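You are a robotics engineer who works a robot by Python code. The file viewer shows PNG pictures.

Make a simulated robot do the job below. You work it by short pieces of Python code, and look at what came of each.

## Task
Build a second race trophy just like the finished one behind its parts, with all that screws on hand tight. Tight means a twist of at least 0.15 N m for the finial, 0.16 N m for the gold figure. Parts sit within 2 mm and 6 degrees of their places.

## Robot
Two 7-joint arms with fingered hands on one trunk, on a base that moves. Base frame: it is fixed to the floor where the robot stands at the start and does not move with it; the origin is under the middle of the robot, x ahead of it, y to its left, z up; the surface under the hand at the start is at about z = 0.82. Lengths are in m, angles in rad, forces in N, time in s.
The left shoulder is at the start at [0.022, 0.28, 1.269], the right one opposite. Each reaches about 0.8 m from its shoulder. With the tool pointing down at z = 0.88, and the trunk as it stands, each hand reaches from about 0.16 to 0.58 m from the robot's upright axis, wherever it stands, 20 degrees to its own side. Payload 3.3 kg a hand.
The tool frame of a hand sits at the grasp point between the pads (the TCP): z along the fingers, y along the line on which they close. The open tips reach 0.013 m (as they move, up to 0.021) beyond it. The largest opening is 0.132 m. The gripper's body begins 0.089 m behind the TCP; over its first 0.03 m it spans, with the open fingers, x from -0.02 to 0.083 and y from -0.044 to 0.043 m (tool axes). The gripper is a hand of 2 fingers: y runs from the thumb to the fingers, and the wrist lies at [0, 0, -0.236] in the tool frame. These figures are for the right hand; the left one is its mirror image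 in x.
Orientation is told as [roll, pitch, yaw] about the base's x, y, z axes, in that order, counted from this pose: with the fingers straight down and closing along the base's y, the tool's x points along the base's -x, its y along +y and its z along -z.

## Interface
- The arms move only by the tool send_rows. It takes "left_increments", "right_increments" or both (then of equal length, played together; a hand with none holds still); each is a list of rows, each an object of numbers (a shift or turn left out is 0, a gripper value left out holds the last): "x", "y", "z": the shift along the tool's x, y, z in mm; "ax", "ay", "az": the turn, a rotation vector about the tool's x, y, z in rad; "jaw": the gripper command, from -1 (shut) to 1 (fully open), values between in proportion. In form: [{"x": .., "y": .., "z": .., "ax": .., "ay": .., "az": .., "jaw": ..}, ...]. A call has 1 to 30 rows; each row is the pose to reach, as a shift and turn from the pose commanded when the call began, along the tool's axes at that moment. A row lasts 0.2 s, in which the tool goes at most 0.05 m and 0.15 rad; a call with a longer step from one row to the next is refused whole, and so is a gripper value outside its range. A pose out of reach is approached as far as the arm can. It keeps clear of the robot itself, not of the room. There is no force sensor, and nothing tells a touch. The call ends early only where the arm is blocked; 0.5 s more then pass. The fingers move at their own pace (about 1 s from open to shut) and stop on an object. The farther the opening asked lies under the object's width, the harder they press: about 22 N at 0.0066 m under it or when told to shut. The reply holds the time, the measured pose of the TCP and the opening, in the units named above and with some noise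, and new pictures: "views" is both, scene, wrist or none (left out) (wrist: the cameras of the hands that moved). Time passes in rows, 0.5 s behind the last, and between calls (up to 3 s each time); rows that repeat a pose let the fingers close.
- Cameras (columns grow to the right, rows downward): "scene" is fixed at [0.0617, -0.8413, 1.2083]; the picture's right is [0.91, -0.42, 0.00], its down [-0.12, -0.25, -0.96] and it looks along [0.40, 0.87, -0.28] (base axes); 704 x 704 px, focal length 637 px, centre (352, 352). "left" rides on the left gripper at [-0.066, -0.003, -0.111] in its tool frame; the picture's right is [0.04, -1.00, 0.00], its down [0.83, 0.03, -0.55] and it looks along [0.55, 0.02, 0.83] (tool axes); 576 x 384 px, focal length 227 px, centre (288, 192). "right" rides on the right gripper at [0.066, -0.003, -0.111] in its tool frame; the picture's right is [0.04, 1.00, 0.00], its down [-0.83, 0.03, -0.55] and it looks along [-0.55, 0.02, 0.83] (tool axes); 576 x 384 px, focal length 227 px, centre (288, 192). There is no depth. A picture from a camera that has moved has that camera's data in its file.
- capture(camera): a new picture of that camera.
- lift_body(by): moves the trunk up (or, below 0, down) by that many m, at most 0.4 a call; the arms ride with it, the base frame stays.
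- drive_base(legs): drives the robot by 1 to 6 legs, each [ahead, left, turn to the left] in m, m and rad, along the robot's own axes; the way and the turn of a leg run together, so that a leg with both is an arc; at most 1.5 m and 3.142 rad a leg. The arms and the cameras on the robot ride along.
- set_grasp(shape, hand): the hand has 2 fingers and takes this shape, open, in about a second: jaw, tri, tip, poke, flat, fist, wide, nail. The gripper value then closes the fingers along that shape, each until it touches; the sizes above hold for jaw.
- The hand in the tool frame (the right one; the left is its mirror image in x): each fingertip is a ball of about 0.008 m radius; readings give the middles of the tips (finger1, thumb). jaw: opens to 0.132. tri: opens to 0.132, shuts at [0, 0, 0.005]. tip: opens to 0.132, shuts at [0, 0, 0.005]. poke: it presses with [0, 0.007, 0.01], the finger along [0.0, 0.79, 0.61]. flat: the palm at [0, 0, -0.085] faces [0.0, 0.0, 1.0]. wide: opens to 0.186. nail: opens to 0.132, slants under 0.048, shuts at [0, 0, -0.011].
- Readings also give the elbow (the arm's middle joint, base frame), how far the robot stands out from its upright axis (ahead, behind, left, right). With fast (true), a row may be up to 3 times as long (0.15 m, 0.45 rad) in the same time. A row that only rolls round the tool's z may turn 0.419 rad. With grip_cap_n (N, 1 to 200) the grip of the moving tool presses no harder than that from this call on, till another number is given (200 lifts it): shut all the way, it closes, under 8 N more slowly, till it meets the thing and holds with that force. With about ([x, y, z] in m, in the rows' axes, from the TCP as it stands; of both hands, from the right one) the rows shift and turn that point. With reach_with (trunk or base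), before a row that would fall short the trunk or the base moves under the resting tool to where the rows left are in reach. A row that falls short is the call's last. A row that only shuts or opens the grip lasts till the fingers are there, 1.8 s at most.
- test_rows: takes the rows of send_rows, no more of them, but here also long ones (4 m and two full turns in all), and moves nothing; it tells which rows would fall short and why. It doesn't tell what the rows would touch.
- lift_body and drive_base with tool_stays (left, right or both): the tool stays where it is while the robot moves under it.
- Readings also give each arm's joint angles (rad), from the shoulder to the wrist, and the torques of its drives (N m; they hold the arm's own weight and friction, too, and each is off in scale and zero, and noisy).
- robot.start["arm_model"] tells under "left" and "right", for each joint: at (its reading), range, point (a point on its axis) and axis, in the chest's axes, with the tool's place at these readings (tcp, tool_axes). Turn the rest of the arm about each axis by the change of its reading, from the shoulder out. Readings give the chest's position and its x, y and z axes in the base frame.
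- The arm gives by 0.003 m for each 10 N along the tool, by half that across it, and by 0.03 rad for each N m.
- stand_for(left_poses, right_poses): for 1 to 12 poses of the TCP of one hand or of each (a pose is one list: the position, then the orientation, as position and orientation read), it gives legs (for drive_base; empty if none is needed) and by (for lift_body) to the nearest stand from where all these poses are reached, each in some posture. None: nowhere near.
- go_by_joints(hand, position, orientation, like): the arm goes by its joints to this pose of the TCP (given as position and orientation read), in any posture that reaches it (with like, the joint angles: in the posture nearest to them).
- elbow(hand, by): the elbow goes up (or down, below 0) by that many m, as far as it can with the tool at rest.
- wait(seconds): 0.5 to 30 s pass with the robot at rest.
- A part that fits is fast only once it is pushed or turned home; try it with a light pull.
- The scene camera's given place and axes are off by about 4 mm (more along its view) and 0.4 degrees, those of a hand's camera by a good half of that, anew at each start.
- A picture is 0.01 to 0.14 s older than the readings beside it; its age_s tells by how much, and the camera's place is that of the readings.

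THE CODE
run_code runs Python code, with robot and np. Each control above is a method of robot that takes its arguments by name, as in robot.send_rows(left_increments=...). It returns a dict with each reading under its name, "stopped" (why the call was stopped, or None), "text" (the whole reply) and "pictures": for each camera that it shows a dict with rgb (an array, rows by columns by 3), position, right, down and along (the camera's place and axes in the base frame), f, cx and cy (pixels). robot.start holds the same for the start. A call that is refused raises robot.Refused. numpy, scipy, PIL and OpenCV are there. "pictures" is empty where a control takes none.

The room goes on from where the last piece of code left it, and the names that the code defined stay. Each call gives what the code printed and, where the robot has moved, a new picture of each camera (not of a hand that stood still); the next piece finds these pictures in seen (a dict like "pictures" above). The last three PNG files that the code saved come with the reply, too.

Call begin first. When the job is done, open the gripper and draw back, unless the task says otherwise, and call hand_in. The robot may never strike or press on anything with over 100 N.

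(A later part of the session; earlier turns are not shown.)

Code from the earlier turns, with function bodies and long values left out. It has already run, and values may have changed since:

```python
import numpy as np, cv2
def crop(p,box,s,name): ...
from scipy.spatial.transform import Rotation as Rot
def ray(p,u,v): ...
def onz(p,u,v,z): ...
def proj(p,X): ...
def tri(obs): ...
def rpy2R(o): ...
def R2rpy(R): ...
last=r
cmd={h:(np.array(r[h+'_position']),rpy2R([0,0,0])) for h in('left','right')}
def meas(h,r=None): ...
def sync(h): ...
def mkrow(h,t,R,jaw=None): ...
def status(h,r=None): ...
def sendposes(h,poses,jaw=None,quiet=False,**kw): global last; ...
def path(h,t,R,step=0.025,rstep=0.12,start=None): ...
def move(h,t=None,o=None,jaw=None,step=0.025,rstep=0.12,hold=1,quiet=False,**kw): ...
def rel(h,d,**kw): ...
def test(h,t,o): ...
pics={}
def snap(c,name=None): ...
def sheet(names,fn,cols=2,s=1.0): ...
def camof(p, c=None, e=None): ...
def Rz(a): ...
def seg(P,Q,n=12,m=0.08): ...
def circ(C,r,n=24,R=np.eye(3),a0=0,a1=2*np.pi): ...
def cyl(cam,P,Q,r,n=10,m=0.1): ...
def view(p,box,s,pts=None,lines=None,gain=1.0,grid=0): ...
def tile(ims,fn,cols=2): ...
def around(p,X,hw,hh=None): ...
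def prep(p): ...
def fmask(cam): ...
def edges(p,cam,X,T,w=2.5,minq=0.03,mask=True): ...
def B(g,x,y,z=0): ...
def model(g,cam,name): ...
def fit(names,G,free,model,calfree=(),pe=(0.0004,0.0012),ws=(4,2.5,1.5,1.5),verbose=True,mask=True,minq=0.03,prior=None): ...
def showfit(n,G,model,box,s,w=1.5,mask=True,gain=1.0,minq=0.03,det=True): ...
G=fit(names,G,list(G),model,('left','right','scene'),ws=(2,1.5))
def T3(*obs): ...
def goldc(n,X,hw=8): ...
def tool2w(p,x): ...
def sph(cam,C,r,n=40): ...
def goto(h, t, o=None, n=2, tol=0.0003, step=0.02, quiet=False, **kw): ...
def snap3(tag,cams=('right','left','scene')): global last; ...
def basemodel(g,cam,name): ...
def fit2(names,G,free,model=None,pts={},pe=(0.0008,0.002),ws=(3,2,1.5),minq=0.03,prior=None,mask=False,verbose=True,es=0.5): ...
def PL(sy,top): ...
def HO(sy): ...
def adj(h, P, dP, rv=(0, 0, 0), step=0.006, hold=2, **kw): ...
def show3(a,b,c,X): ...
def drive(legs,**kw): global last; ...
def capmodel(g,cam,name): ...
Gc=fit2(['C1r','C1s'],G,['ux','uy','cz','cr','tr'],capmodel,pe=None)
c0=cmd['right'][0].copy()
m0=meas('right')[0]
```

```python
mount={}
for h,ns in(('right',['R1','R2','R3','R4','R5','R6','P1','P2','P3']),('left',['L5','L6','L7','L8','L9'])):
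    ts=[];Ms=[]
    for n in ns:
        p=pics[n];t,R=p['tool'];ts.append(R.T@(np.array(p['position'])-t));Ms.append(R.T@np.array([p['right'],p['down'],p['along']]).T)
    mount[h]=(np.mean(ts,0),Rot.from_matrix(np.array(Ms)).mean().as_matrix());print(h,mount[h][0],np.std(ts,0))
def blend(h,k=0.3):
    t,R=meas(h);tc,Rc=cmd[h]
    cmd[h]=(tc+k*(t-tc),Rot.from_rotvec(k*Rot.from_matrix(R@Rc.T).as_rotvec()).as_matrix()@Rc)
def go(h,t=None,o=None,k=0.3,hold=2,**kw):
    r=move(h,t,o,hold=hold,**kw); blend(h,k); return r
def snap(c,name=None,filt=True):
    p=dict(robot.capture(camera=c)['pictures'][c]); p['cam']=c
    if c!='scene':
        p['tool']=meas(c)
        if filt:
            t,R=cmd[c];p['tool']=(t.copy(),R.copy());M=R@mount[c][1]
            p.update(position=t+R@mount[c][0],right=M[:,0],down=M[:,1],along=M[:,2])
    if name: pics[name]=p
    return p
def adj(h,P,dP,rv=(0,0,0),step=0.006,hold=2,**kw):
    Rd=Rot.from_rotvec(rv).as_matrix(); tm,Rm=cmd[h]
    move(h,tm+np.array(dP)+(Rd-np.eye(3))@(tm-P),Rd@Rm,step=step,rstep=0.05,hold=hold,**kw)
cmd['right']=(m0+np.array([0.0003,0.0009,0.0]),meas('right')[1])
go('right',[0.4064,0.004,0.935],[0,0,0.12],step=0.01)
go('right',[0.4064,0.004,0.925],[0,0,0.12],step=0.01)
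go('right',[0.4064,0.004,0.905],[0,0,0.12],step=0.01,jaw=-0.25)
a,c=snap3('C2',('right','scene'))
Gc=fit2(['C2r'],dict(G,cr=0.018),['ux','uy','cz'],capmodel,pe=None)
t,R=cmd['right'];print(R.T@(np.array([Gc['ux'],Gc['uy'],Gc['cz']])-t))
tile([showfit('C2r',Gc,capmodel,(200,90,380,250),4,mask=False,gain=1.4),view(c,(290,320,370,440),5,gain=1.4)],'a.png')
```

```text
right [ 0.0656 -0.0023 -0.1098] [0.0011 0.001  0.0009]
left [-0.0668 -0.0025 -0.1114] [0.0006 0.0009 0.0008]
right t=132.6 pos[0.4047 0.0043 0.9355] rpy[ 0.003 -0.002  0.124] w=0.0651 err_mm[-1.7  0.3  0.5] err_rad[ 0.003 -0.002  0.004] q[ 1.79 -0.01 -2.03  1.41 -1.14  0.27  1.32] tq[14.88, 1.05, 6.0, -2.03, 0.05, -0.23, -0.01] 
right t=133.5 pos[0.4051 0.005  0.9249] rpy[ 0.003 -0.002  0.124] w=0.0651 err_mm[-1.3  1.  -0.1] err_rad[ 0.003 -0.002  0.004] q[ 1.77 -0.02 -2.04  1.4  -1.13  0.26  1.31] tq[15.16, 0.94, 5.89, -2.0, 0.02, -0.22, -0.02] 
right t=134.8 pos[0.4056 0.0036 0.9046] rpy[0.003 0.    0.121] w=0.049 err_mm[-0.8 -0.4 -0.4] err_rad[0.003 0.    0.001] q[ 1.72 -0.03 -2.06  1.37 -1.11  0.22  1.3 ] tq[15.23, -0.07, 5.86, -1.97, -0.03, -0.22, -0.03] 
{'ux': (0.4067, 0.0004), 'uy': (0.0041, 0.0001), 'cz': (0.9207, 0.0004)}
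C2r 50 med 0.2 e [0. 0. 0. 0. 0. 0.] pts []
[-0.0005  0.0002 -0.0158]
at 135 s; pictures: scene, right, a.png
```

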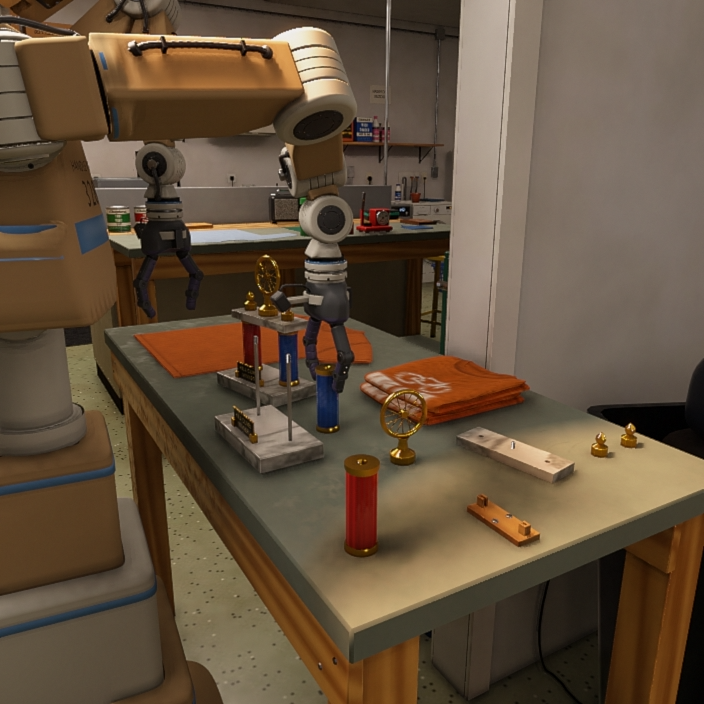

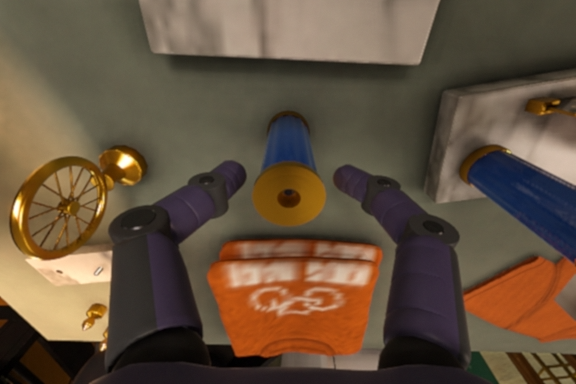

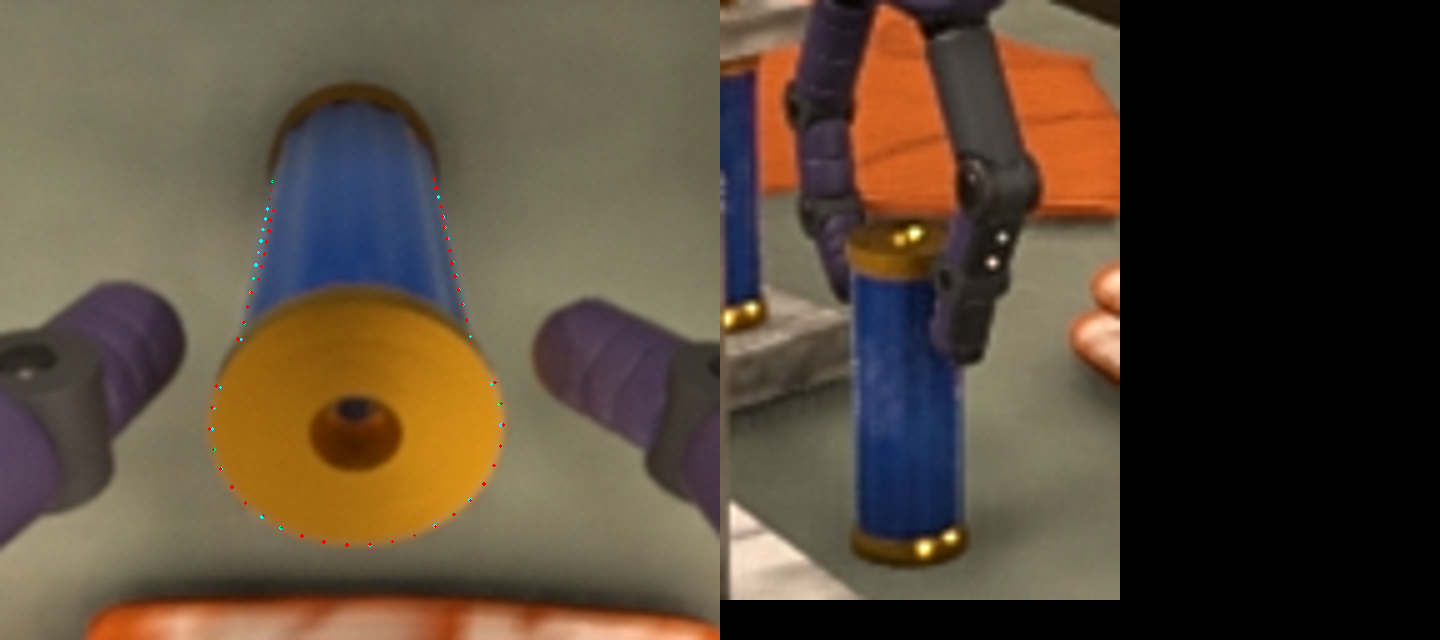

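```python
print(mount['right'][1],mount['left'][1])
mount['right']=(np.array([0.066,-0.0027,-0.1107]),mount['right'][1]);mount['left']=(np.array([-0.066,-0.0027,-0.1107]),mount['left'][1])
move('right',jaw=-1,hold=6,grip_cap_n=15); print(last['right_fingertips'])
rel('right',[0,0,0.03],step=0.006,hold=2)
a,c=snap3('C3',('right','scene'))
tile([view(a,(200,90,380,250),4,gain=1.4),view(c,(290,300,370,440),5,gain=1.4)],'a.png')
```

```text
[[ 0.0408 -0.832  -0.5533]
 [ 0.9992  0.0338  0.0228]
 [-0.0002 -0.5537  0.8327]] [[ 0.0397  0.8326  0.5524]
 [-0.9992  0.0335  0.0212]
 [-0.0009 -0.5528  0.8333]]
right t=137.8 pos[0.4057 0.0036 0.9047] rpy[ 0.003 -0.002  0.121] w=0.0303 err_mm[-0.5 -0.3 -0.2] err_rad[ 0.002 -0.002  0.001] q[ 1.72 -0.03 -2.06  1.37 -1.11  0.22  1.3 ] tq[15.19, 0.1, 5.76, -2.02, -0.01, -0.2, -0.04] 
[[-0.0003, 0.0219, 0.0051], [0.0005, -0.0233, 0.0041]]
right t=139.5 pos[0.4073 0.0048 0.936 ] rpy[ 0.003 -0.002  0.121] w=0.0303 err_mm[1.1 0.9 1.1] err_rad[ 0.002 -0.002  0.001] q[ 1.81 -0.02 -2.06  1.42 -1.12  0.29  1.33] tq[15.18, -0.04, 5.65, -2.48, -0.06, -0.17, -0.05]
at 140 s; pictures: scene, right, a.png
```

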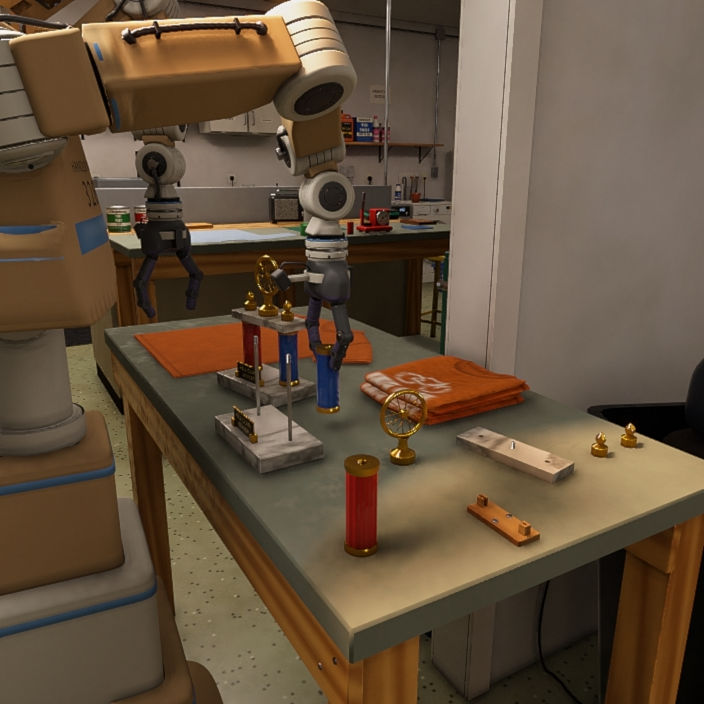

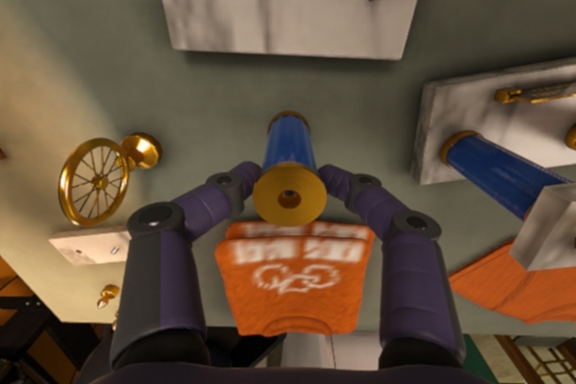

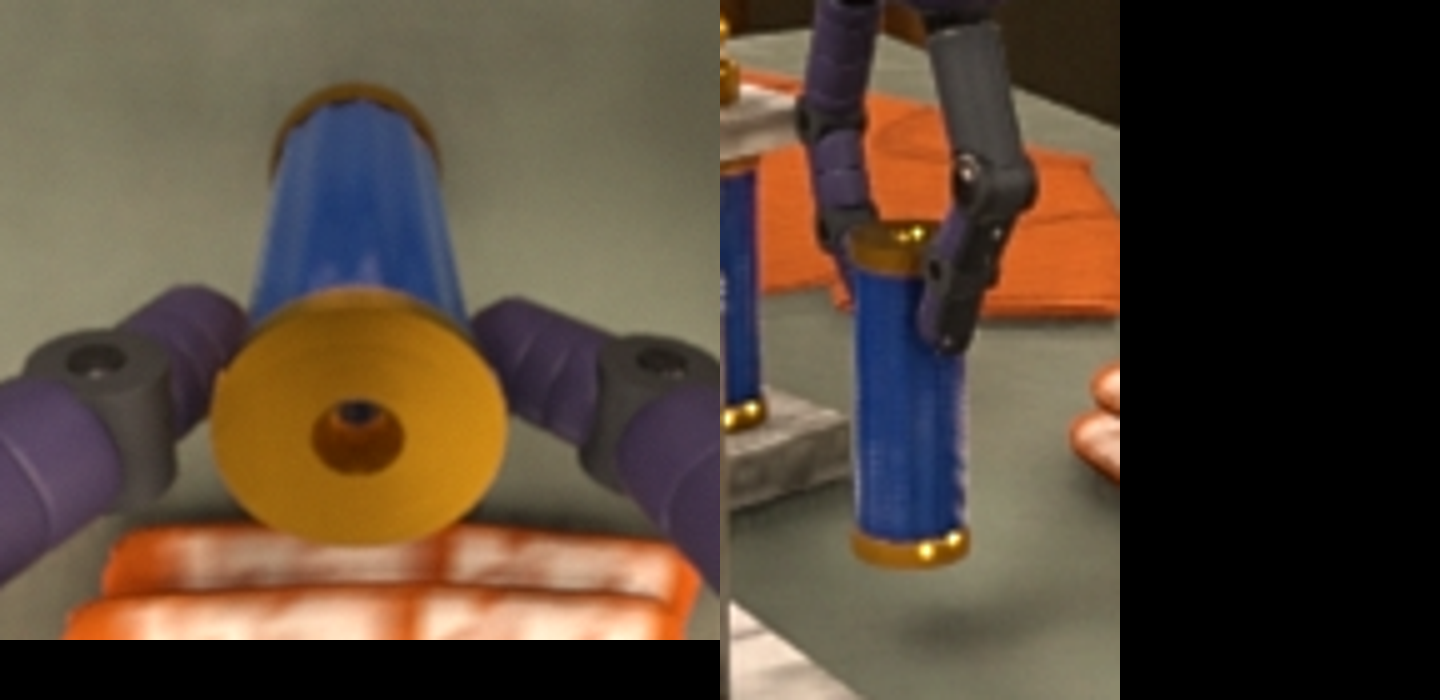

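```python
rodR=B(G,G['rx'],-G['rs']);rodL=B(G,G['rx'],G['rs']);print(rodR,rodL)
print(T3(('Q1r',40.5,101),('S0',288.0,354.8)))
go('right',[0.40,-0.01,1.075],[0,0,0.12])
go('right',[rodR[0],rodR[1],1.075],[0,0,0.12],step=0.015)
go('right',[rodR[0],rodR[1],1.062],[0,0,0.12],step=0.006)
a,c=snap3('C4',('right','scene'))
tile([view(a,(220,30,360,240),4,gain=1.4,grid=10),view(c,(255,270,325,390),7,gain=1.4,grid=10)],'a.png')
```

```text
[ 0.3218 -0.0652  0.8425] [0.3087 0.0444 0.8425]
[ 0.3222 -0.0651  0.9676] [[3.6, -0.0], [0.2, -0.2]]
[ 0.3222 -0.0651  0.9676]
right t=141.8 pos[ 0.3998 -0.0108  1.0748] rpy[ 0.004 -0.002  0.121] w=0.0303 err_mm[-0.2 -0.8 -0.2] err_rad[ 0.004 -0.002  0.001] q[ 2.14  0.05 -1.97  1.52 -1.24  0.57  1.33] tq[13.58, 1.46, 5.35, -3.23, -0.13, -0.15, -0.06] 
right t=143.8 pos[ 0.3221 -0.0655  1.0737] rpy[-0.006 -0.001  0.117] w=0.0303 err_mm[ 0.3 -0.3 -1.3] err_rad[-0.006 -0.002 -0.003] q[ 2.22  0.31 -1.89  2.05 -1.2   0.48  1.62] tq[11.68, -0.47, 5.62, -2.94, -0.07, -0.09, -0.06] 
right t=144.8 pos[ 0.3221 -0.0657  1.0622] rpy[-0.006  0.001  0.117] w=0.0303 err_mm[ 0.3 -0.5  0.2] err_rad[-0.006  0.    -0.003] q[ 2.18  0.31 -1.9   2.06 -1.19  0.44  1.62] tq[12.24, 0.17, 6.05, -2.49, -0.02, -0.19, -0.03]
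at 145 s; pictures: scene, right, a.png
```

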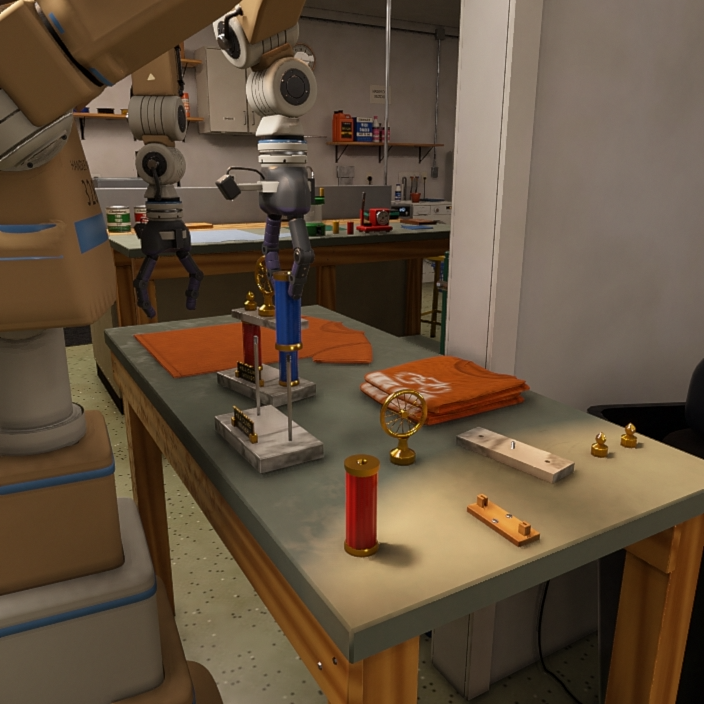

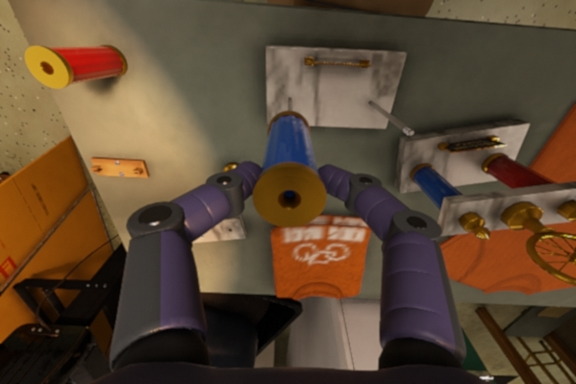

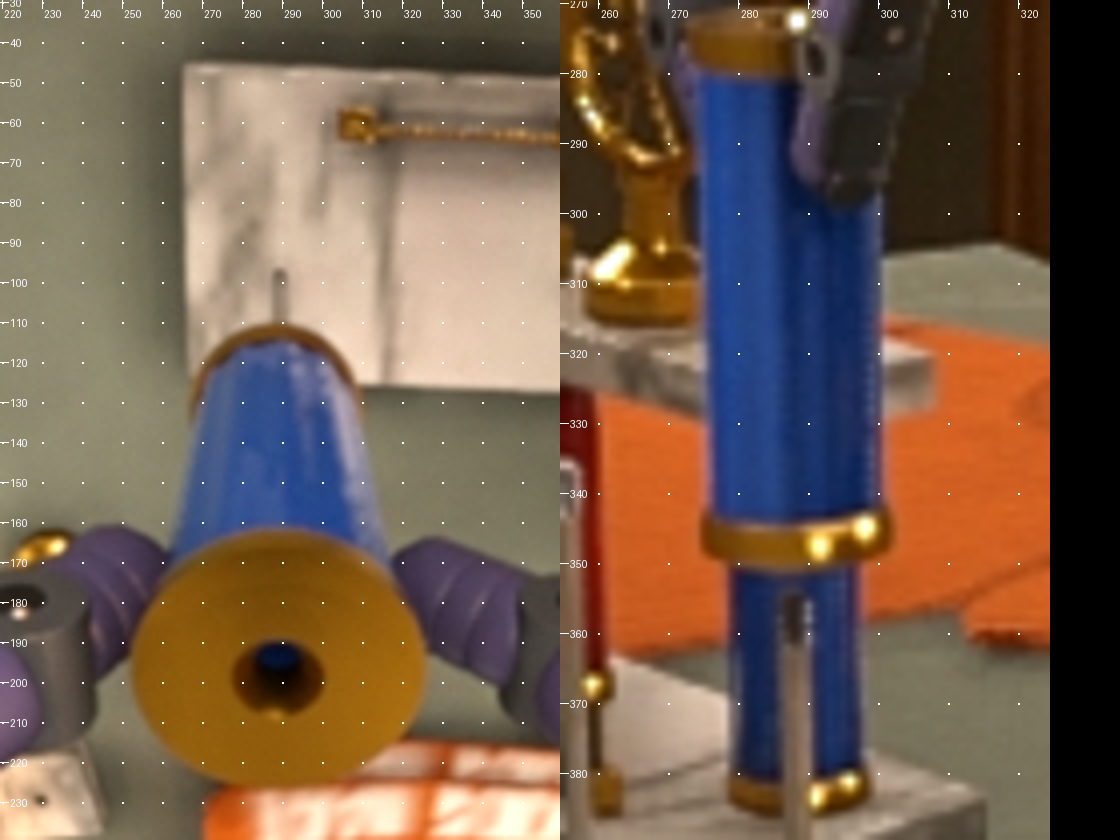

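```python
rel('right',[0,0,-0.012],step=0.002,hold=1)
rel('right',[0,0,-0.015],step=0.003,hold=1)
a,c=snap3('C5',('right','scene'))
tile([view(a,(220,30,360,240),4,gain=1.4,grid=10),view(c,(255,280,325,400),7,gain=1.4,grid=10)],'a.png')
```

```text
right t=147.3 pos[ 0.3229 -0.0672  1.0498] rpy[-0.006  0.001  0.117] w=0.0303 err_mm[ 1.  -1.9 -0.3] err_rad[-0.004  0.    -0.002] q[ 2.15  0.31 -1.91  2.07 -1.18  0.4   1.63] tq[11.98, -0.5, 5.78, -2.69, -0.01, -0.21, -0.05] 
right t=148.6 pos[ 0.3216 -0.0664  1.0358] rpy[-0.006  0.001  0.117] w=0.0303 err_mm[-0.3 -1.1  0.7] err_rad[-0.004  0.    -0.002] q[ 2.14  0.3  -1.94  2.08 -1.15  0.37  1.64] tq[12.11, 0.4, 5.55, -2.34, -0.21, -0.28, -0.02]
at 149 s; pictures: scene, right, a.png
```

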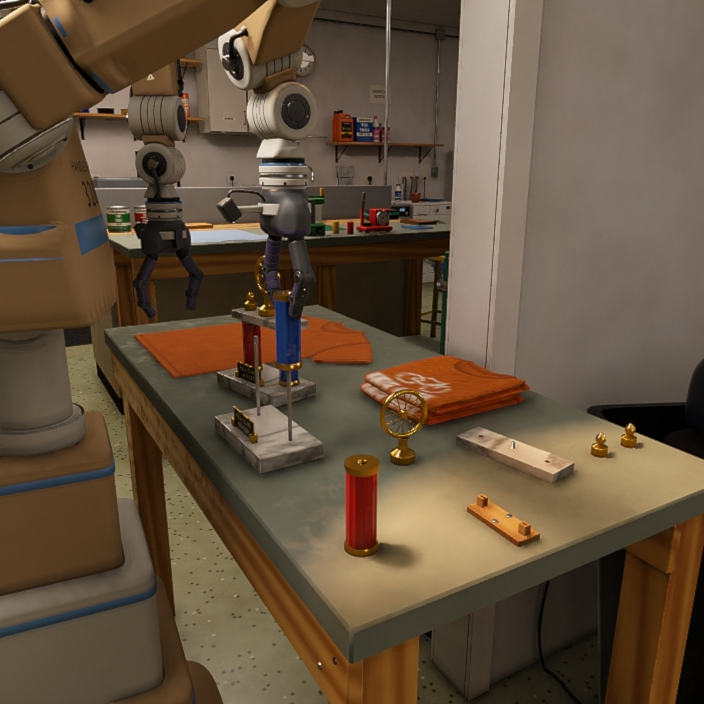

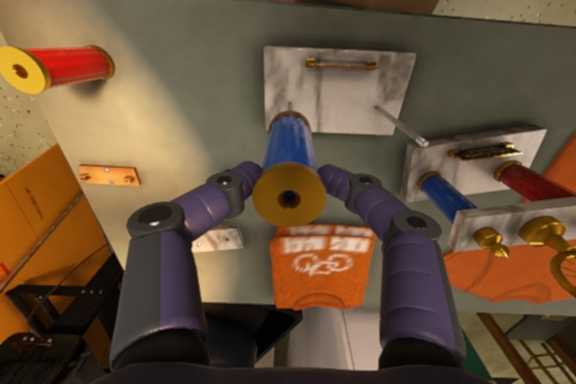

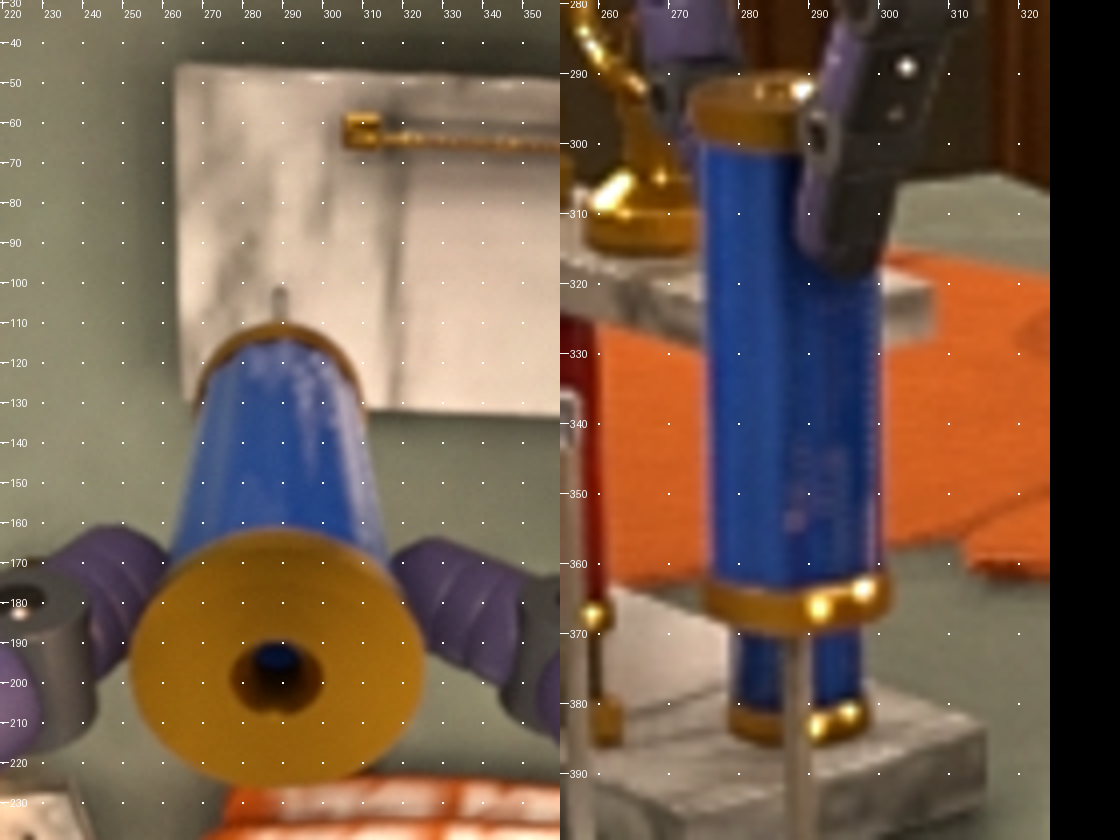

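```python
rel('right',[0,0.0006,-0.035],step=0.005,hold=1)
rel('right',[0,0,-0.035],step=0.005,hold=1)
rel('right',[0,0,-0.012],step=0.003,hold=1)
a=snap('right');
rel('right',[0,0,-0.012],step=0.003,hold=1)
b,c=snap3('C6',('right','scene'))
tile([view(a,(220,90,360,240),4,gain=1.4,grid=10),view(b,(220,90,360,240),4,gain=1.4,grid=10),view(c,(255,340,325,460),5,gain=1.4,grid=10)],'a.png',3)
```

```text
right t=151.0 pos[ 0.3227 -0.0636  1.0003] rpy[-0.006  0.001  0.117] w=0.0303 err_mm[0.8 1.1 0.2] err_rad[-0.004  0.    -0.002] q[ 2.05  0.28 -1.98  2.07 -1.13  0.26  1.64] tq[12.7, 0.67, 5.93, -2.01, 0.04, -0.27, 0.01] 
right t=153.4 pos[ 0.3219 -0.0639  0.9666] rpy[-0.006  0.001  0.117] w=0.0304 err_mm[-0.   0.8  1.5] err_rad[-0.004  0.    -0.002] q[ 1.97  0.25 -2.04  2.05 -1.08  0.17  1.63] tq[12.7, -0.69, 6.01, -2.45, 0.18, -0.63, -0.04] 
right t=154.8 pos[ 0.3216 -0.0638  0.9528] rpy[-0.008 -0.001  0.121] w=0.0304 err_mm[-0.3  0.9 -0.3] err_rad[-0.006 -0.002  0.002] q[ 1.94  0.24 -2.06  2.04 -1.08  0.14  1.62] tq[13.57, 0.54, 6.02, -1.94, 0.21, -0.53, -0.08] 
right t=156.1 pos[ 0.3222 -0.0653  0.9412] rpy[-0.005  0.001  0.117] w=0.0304 err_mm[ 0.3 -0.6  0.1] err_rad[-0.003  0.    -0.002] q[ 1.91  0.24 -2.07  2.02 -1.07  0.11  1.62] tq[13.26, -0.5, 6.41, -1.87, 0.32, -0.72, 0.0]
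at 157 s; pictures: scene, right, a.png
```

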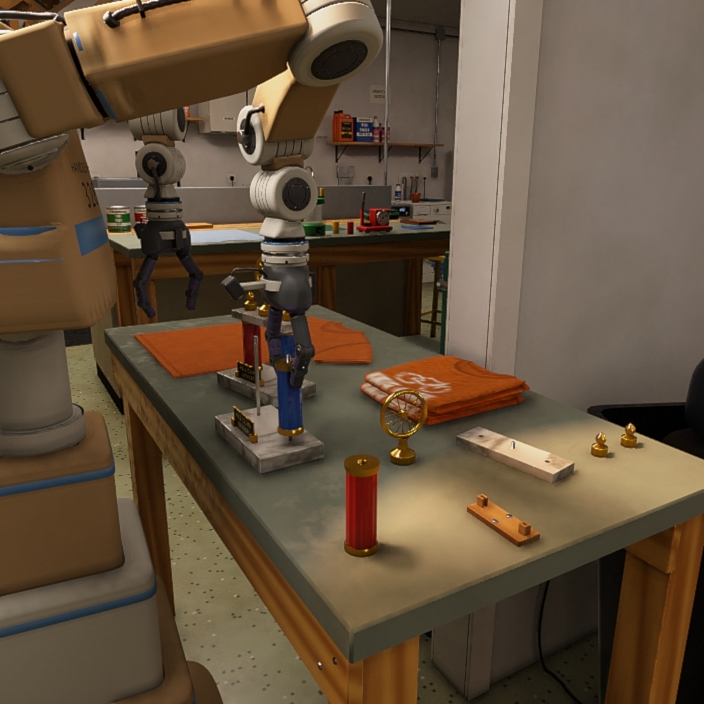

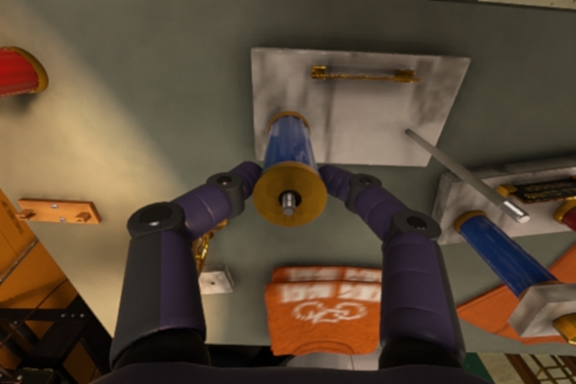

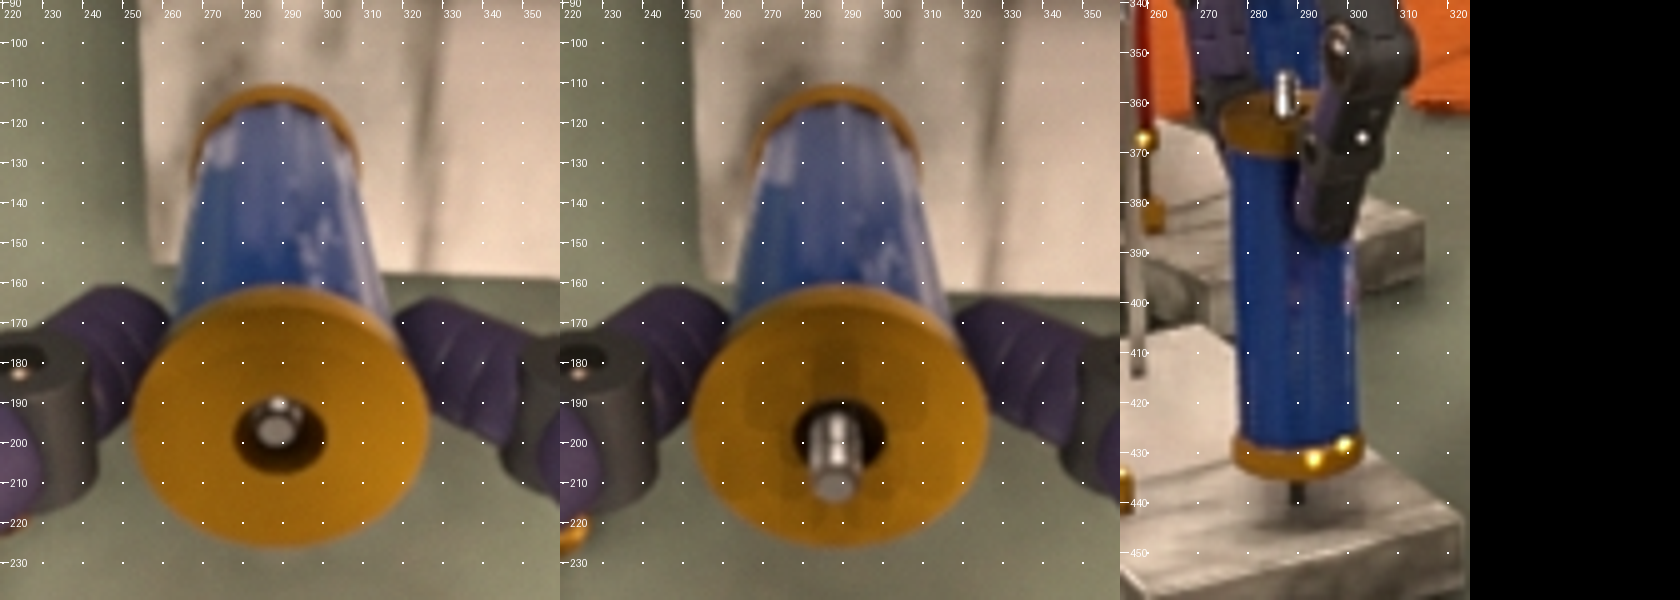

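```python
rel('right',[0,-0.0004,-0.010],step=0.003,hold=1)
rel('right',[0,0,-0.003],step=0.001,hold=1)
move('right',jaw=-0.2,hold=3)
rel('right',[0,0,0.075],step=0.012)
b,c=snap3('C7',('right','scene'))
tile([view(b,(220,60,360,210),4,gain=1.4,grid=10),view(c,(255,340,325,460),5,gain=1.4,grid=10)],'a.png',2)
```

```text
right t=157.7 pos[ 0.3219 -0.0636  0.9297] rpy[-0.005  0.001  0.117] w=0.0304 err_mm[-0.   1.5 -1.4] err_rad[-0.003  0.    -0.002] q[ 1.88  0.23 -2.08  2.01 -1.06  0.08  1.61] tq[13.09, 0.45, 5.88, -1.55, 0.04, -0.47, -0.02] 
right t=158.8 pos[ 0.3221 -0.065   0.9257] rpy[-0.005  0.001  0.117] w=0.0304 err_mm[ 0.2  0.1 -2.4] err_rad[-0.003  0.    -0.002] q[ 1.87  0.23 -2.09  2.01 -1.06  0.07  1.61] tq[13.57, -0.52, 6.03, -1.44, -0.03, -0.16, -0.01] 
right t=160.4 pos[ 0.322  -0.0649  0.9258] rpy[-0.005 -0.001  0.117] w=0.0534 err_mm[ 0.1  0.2 -2.3] err_rad[-0.003 -0.002 -0.002] q[ 1.87  0.23 -2.09  2.01 -1.06  0.07  1.61] tq[13.25, -0.3, 5.84, -1.63, -0.01, -0.19, -0.04] 
right t=162.2 pos[ 0.3233 -0.065   1.0035] rpy[-0.005 -0.001  0.117] w=0.0534 err_mm[1.4 0.1 0.4] err_rad[-0.003 -0.002 -0.002] q[ 2.06  0.28 -1.98  2.07 -1.12  0.28  1.64] tq[12.54, -0.14, 5.73, -2.38, -0.1, -0.11, -0.07]
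at 163 s; pictures: scene, right, a.png
```

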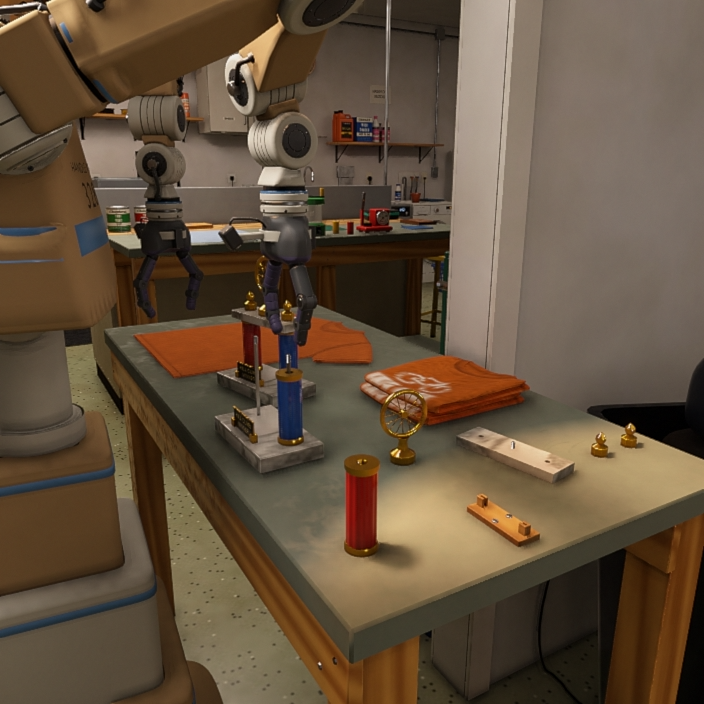

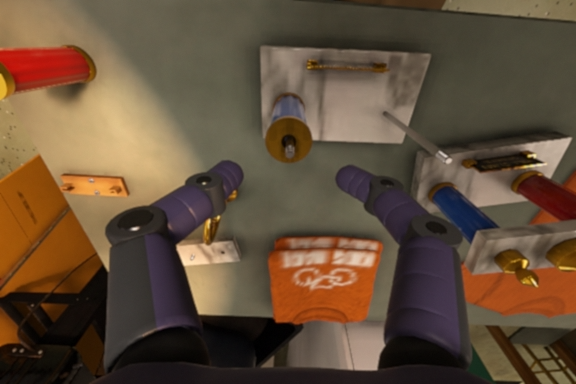

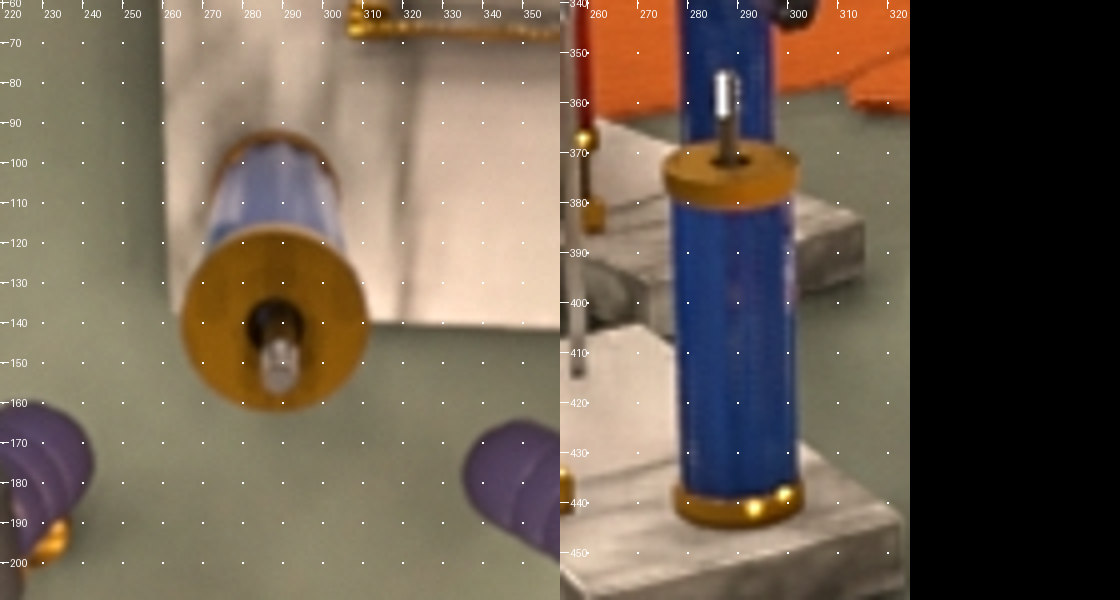

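```python
go('right',[0.3163,-0.20,1.0],[0,0,0.12],jaw=0)
go('right',[0.3163,-0.3072,0.98],[0,0,0.12])
go('right',[0.3163,-0.3072,0.945],[0,0,0.12],step=0.012)
a,c=snap3('D1',('right','scene'))
Gc=fit2(['D1r'],dict(G,cr=0.018,ux=0.3163,uy=-0.3072,cz=0.92),['ux','uy','cz'],capmodel,pe=None)
Gc=fit2(['D1r'],dict(G,cr=0.018,ux=0.3163,uy=-0.3072,cz=0.9203),['ux','uy'],capmodel,pe=None)
tile([showfit('D1r',Gc,capmodel,(200,60,380,220),4,mask=False,gain=1.2)],'a.png',1)
```

```text
right t=164.5 pos[ 0.3168 -0.2007  1.0012] rpy[-0.002 -0.002  0.116] w=0.0657 err_mm[ 0.5 -0.7  1.2] err_rad[-0.002 -0.002 -0.004] q[ 2.15  0.72 -2.16  2.23 -1.17  0.21  1.31] tq[11.45, -4.13, 5.87, -1.87, -0.15, -0.19, -0.01] 
right t=166.1 pos[ 0.3162 -0.3084  0.979 ] rpy[ 0.    -0.004  0.116] w=0.0657 err_mm[-0.1 -1.2 -1. ] err_rad[ 0.    -0.004 -0.004] q[ 2.21  1.04 -2.33  2.12 -1.24  0.15  0.87] tq[9.36, -7.27, 6.23, -1.54, -0.07, -0.31, 0.02] 
right t=168.1 pos[ 0.3147 -0.3056  0.9451] rpy[-0.002 -0.002  0.116] w=0.0657 err_mm[-1.6  1.6  0.1] err_rad[-0.002 -0.002 -0.004] q[ 2.07  1.04 -2.3   2.09 -1.19  0.06  0.86] tq[10.56, -6.09, 6.35, -1.46, -0.11, -0.23, 0.02] 
{'ux': (0.3153, 0.0004), 'uy': (-0.3075, 0.0001), 'cz': (0.9225, 0.0006)}
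D1r 51 med 0.09 e [0. 0. 0. 0. 0. 0.] pts []
{'ux': (0.3167, 0.0002), 'uy': (-0.3076, 0.0001)}
D1r 51 med 0.27 e [0. 0. 0. 0. 0. 0.] pts []
at 169 s; pictures: scene, right, a.png
```

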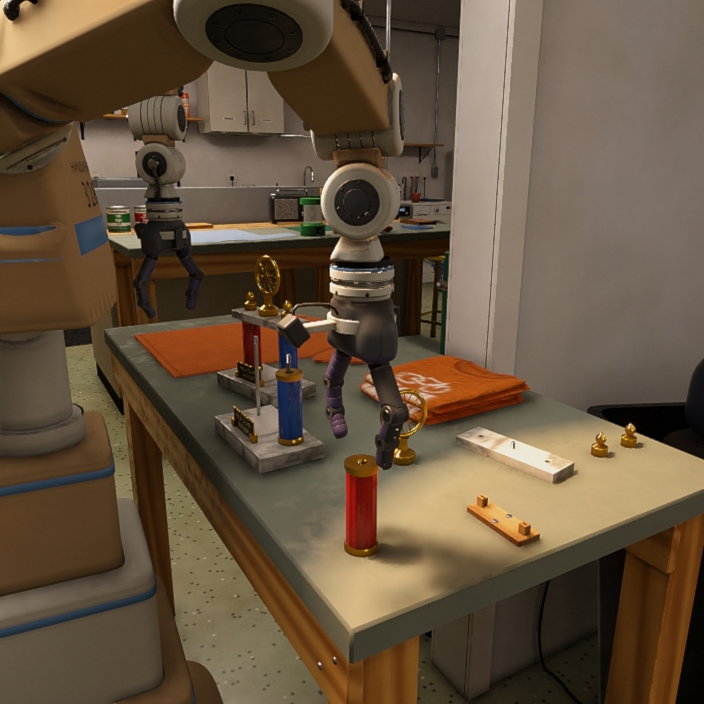

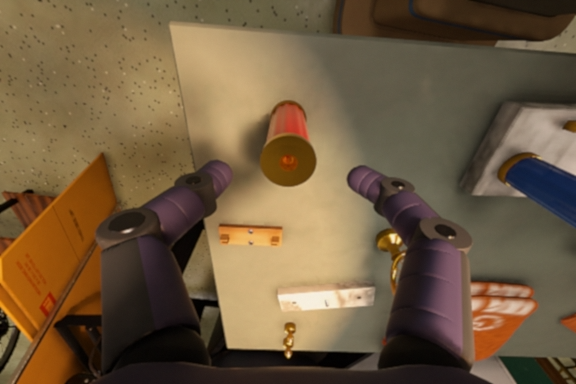

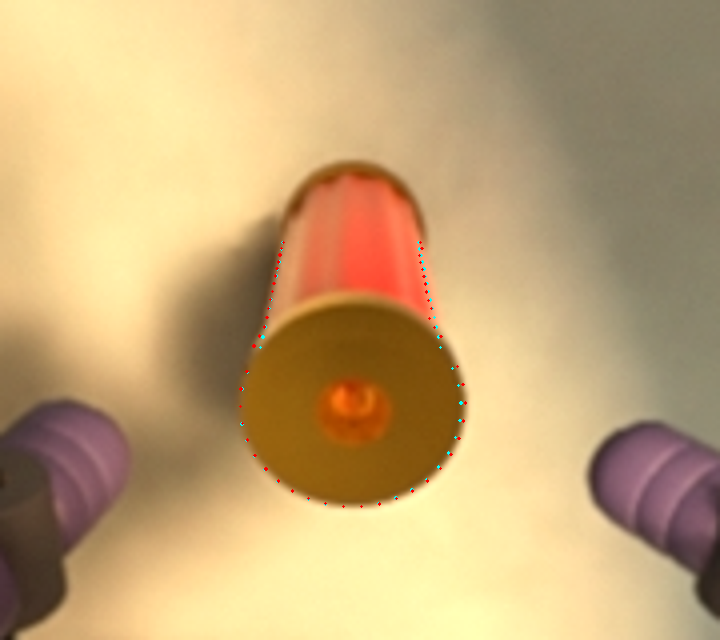

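```python
go('right',[0.3164,-0.3075,0.925],[0,0,0.12],step=0.01)
go('right',[0.3164,-0.3075,0.905],[0,0,0.12],step=0.01,jaw=-0.25)
a=snap('right','D2r')
Gc=fit2(['D2r'],dict(Gc,cz=0.9203),['ux','uy'],capmodel,pe=None)
t,R=cmd['right'];d=np.array([Gc['ux'],Gc['uy'],Gc['cz']])-t;print(R.T@d)
assert np.linalg.norm(d[:2])<0.003
rel('right',[d[0],d[1],0],hold=2)
move('right',jaw=-1,hold=6,grip_cap_n=15); print(last['right_fingertips'])
rel('right',[0,0,0.03],step=0.006,hold=2)
b,c=snap3('D3',('right','scene'))
tile([view(a,(200,90,380,250),3,gain=1.2),view(b,(200,90,380,250),3,gain=1.2),view(c,(320,400,410,560),3,gain=1.2)],'a.png',3)
```

```text
right t=169.7 pos[ 0.3183 -0.3085  0.9253] rpy[-0.001  0.001  0.122] w=0.0657 err_mm[ 1.9 -1.   0.3] err_rad[-0.001  0.001  0.002] q[ 1.96  1.04 -2.26  2.05 -1.17  0.01  0.82] tq[10.83, -3.96, 6.18, -1.07, -0.04, -0.3, -0.01] 
right t=170.8 pos[ 0.3175 -0.3069  0.9054] rpy[-0.001  0.001  0.122] w=0.0408 err_mm[1.1 0.6 0.4] err_rad[-0.001  0.001  0.002] q[ 1.85  1.04 -2.19  2.02 -1.17 -0.04  0.8 ] tq[10.88, -2.92, 6.01, -0.93, 0.06, -0.24, -0.07] 
{'ux': (0.3159, 0.0001), 'uy': (-0.308, 0.0001)}
D2r 51 med 0.2 e [0. 0. 0. 0. 0. 0.] pts []
[ 0.0009 -0.0006 -0.0152]
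right t=171.7 pos[ 0.3153 -0.307   0.9038] rpy[-0.001  0.001  0.122] w=0.0488 err_mm[-0.6  1.  -1.3] err_rad[-0.001  0.001  0.001] q[ 1.85  1.05 -2.19  2.02 -1.17 -0.05  0.8 ] tq[10.51, -3.58, 6.06, -1.28, -0.03, -0.21, -0.03] 
right t=174.1 pos[ 0.3154 -0.307   0.9037] rpy[-0.001  0.001  0.122] w=0.0315 err_mm[-0.5  1.  -1.4] err_rad[-0.001  0.001  0.001] q[ 1.85  1.05 -2.19  2.02 -1.17 -0.05  0.8 ] tq[10.6, -3.59, 6.26, -1.14, -0.02, -0.2, -0.03] 
[[0.0, 0.0235, 0.0046], [0.0001, -0.0229, 0.004]]
right t=175.8 pos[ 0.3156 -0.3076  0.9352] rpy[-0.001 -0.001  0.122] w=0.0311 err_mm[-0.3  0.4  0.1] err_rad[-0.001 -0.001  0.001] q[ 1.94  1.07 -2.15  2.07 -1.25  0.02  0.83] tq[10.03, -4.94, 6.29, -1.62, 0.03, -0.17, -0.04]
at 176 s; pictures: scene, right, a.png
```

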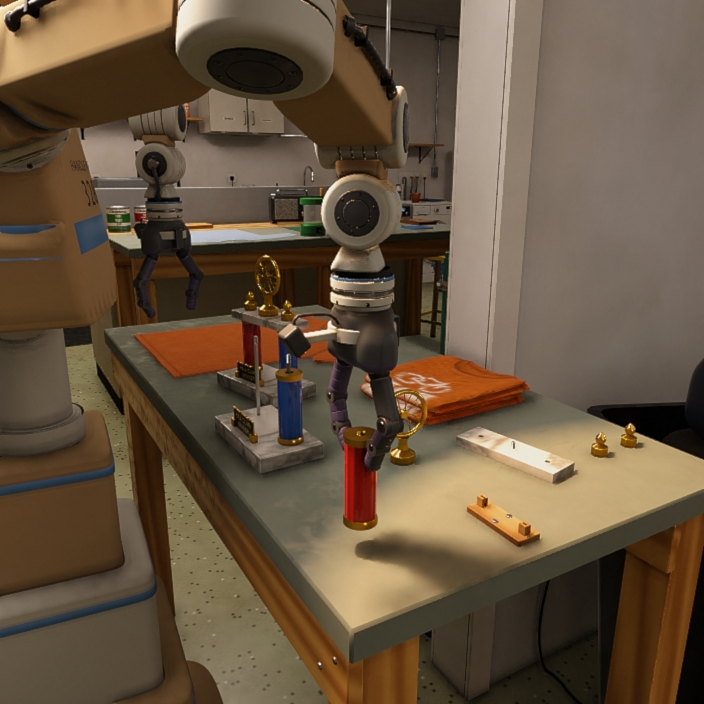

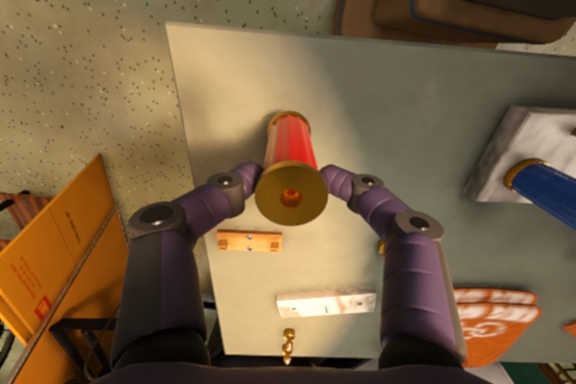

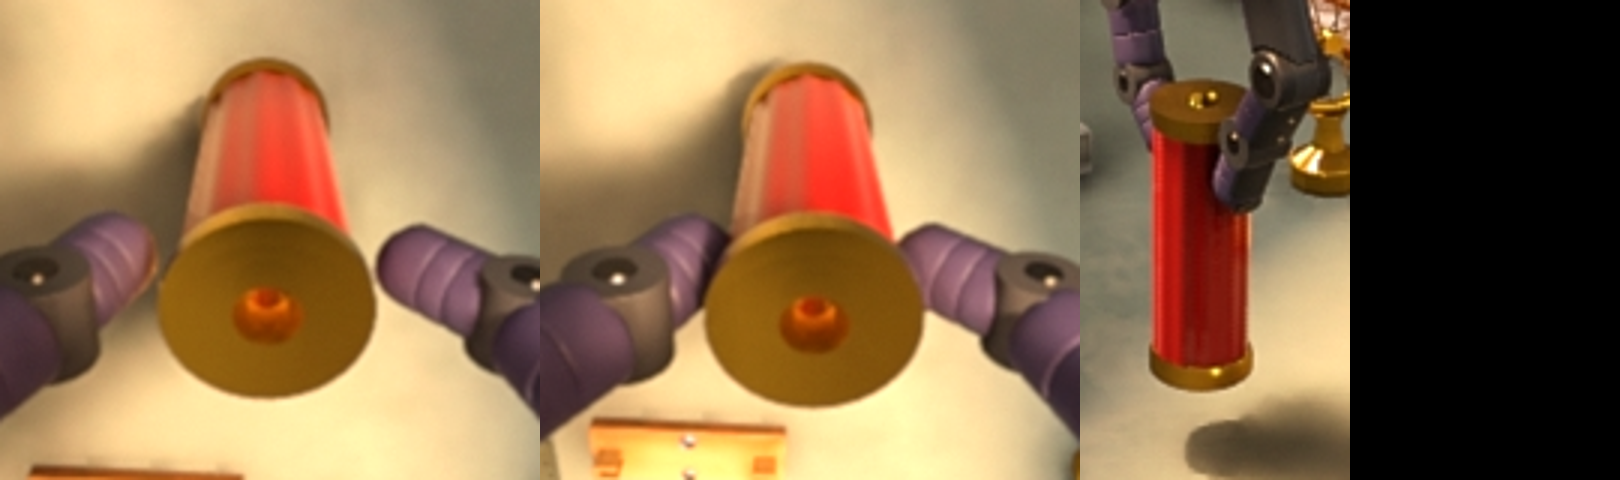

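```python
go('right',[0.33,-0.24,1.08],[0,0,0.12])
go('right',[0.32,-0.03,1.08],[0,0,0.12])
go('right',[rodL[0],rodL[1],1.075],[0,0,0.12],step=0.015)
go('right',[rodL[0],rodL[1],1.062],[0,0,0.12],step=0.006)
a,c=snap3('D4',('right','scene'))
tile([view(a,(220,30,360,240),4,gain=1.4,grid=10),view(c,(222,250,292,370),7,gain=1.4,grid=10)],'a.png')
```

```text
right t=178.5 pos[ 0.3294 -0.2405  1.0807] rpy[-0.001  0.001  0.122] w=0.0311 err_mm[-0.6 -0.5  0.7] err_rad[-0.001  0.001  0.002] q[ 2.4   0.8  -2.17  2.12 -1.32  0.48  1.09] tq[10.82, -5.26, 6.09, -2.79, -0.1, -0.14, -0.06] 
right t=181.7 pos[ 0.3189 -0.0313  1.0808] rpy[ 0.001 -0.001  0.122] w=0.031 err_mm[-1.1 -1.3  0.8] err_rad[ 0.001 -0.001  0.002] q[ 2.24  0.21 -1.87  1.99 -1.15  0.52  1.67] tq[11.56, 1.25, 5.68, -3.05, -0.03, -0.17, -0.04] 
right t=183.6 pos[0.3083 0.0449 1.0756] rpy[ 0.001 -0.001  0.122] w=0.031 err_mm[-0.4  0.5  0.6] err_rad[ 0.001 -0.001  0.002] q[ 2.22 -0.04 -1.83  1.81 -1.13  0.55  1.76] tq[11.65, 4.17, 5.77, -2.81, 0.1, -0.29, 0.0] 
right t=184.6 pos[0.3094 0.0447 1.0633] rpy[ 0.001 -0.001  0.122] w=0.031 err_mm[0.7 0.3 1.3] err_rad[ 0.001 -0.001  0.002] q[ 2.18 -0.04 -1.84  1.82 -1.12  0.51  1.77] tq[12.4, 4.22, 5.93, -2.7, -0.04, -0.2, 0.0]
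at 185 s; pictures: scene, right, a.png
```

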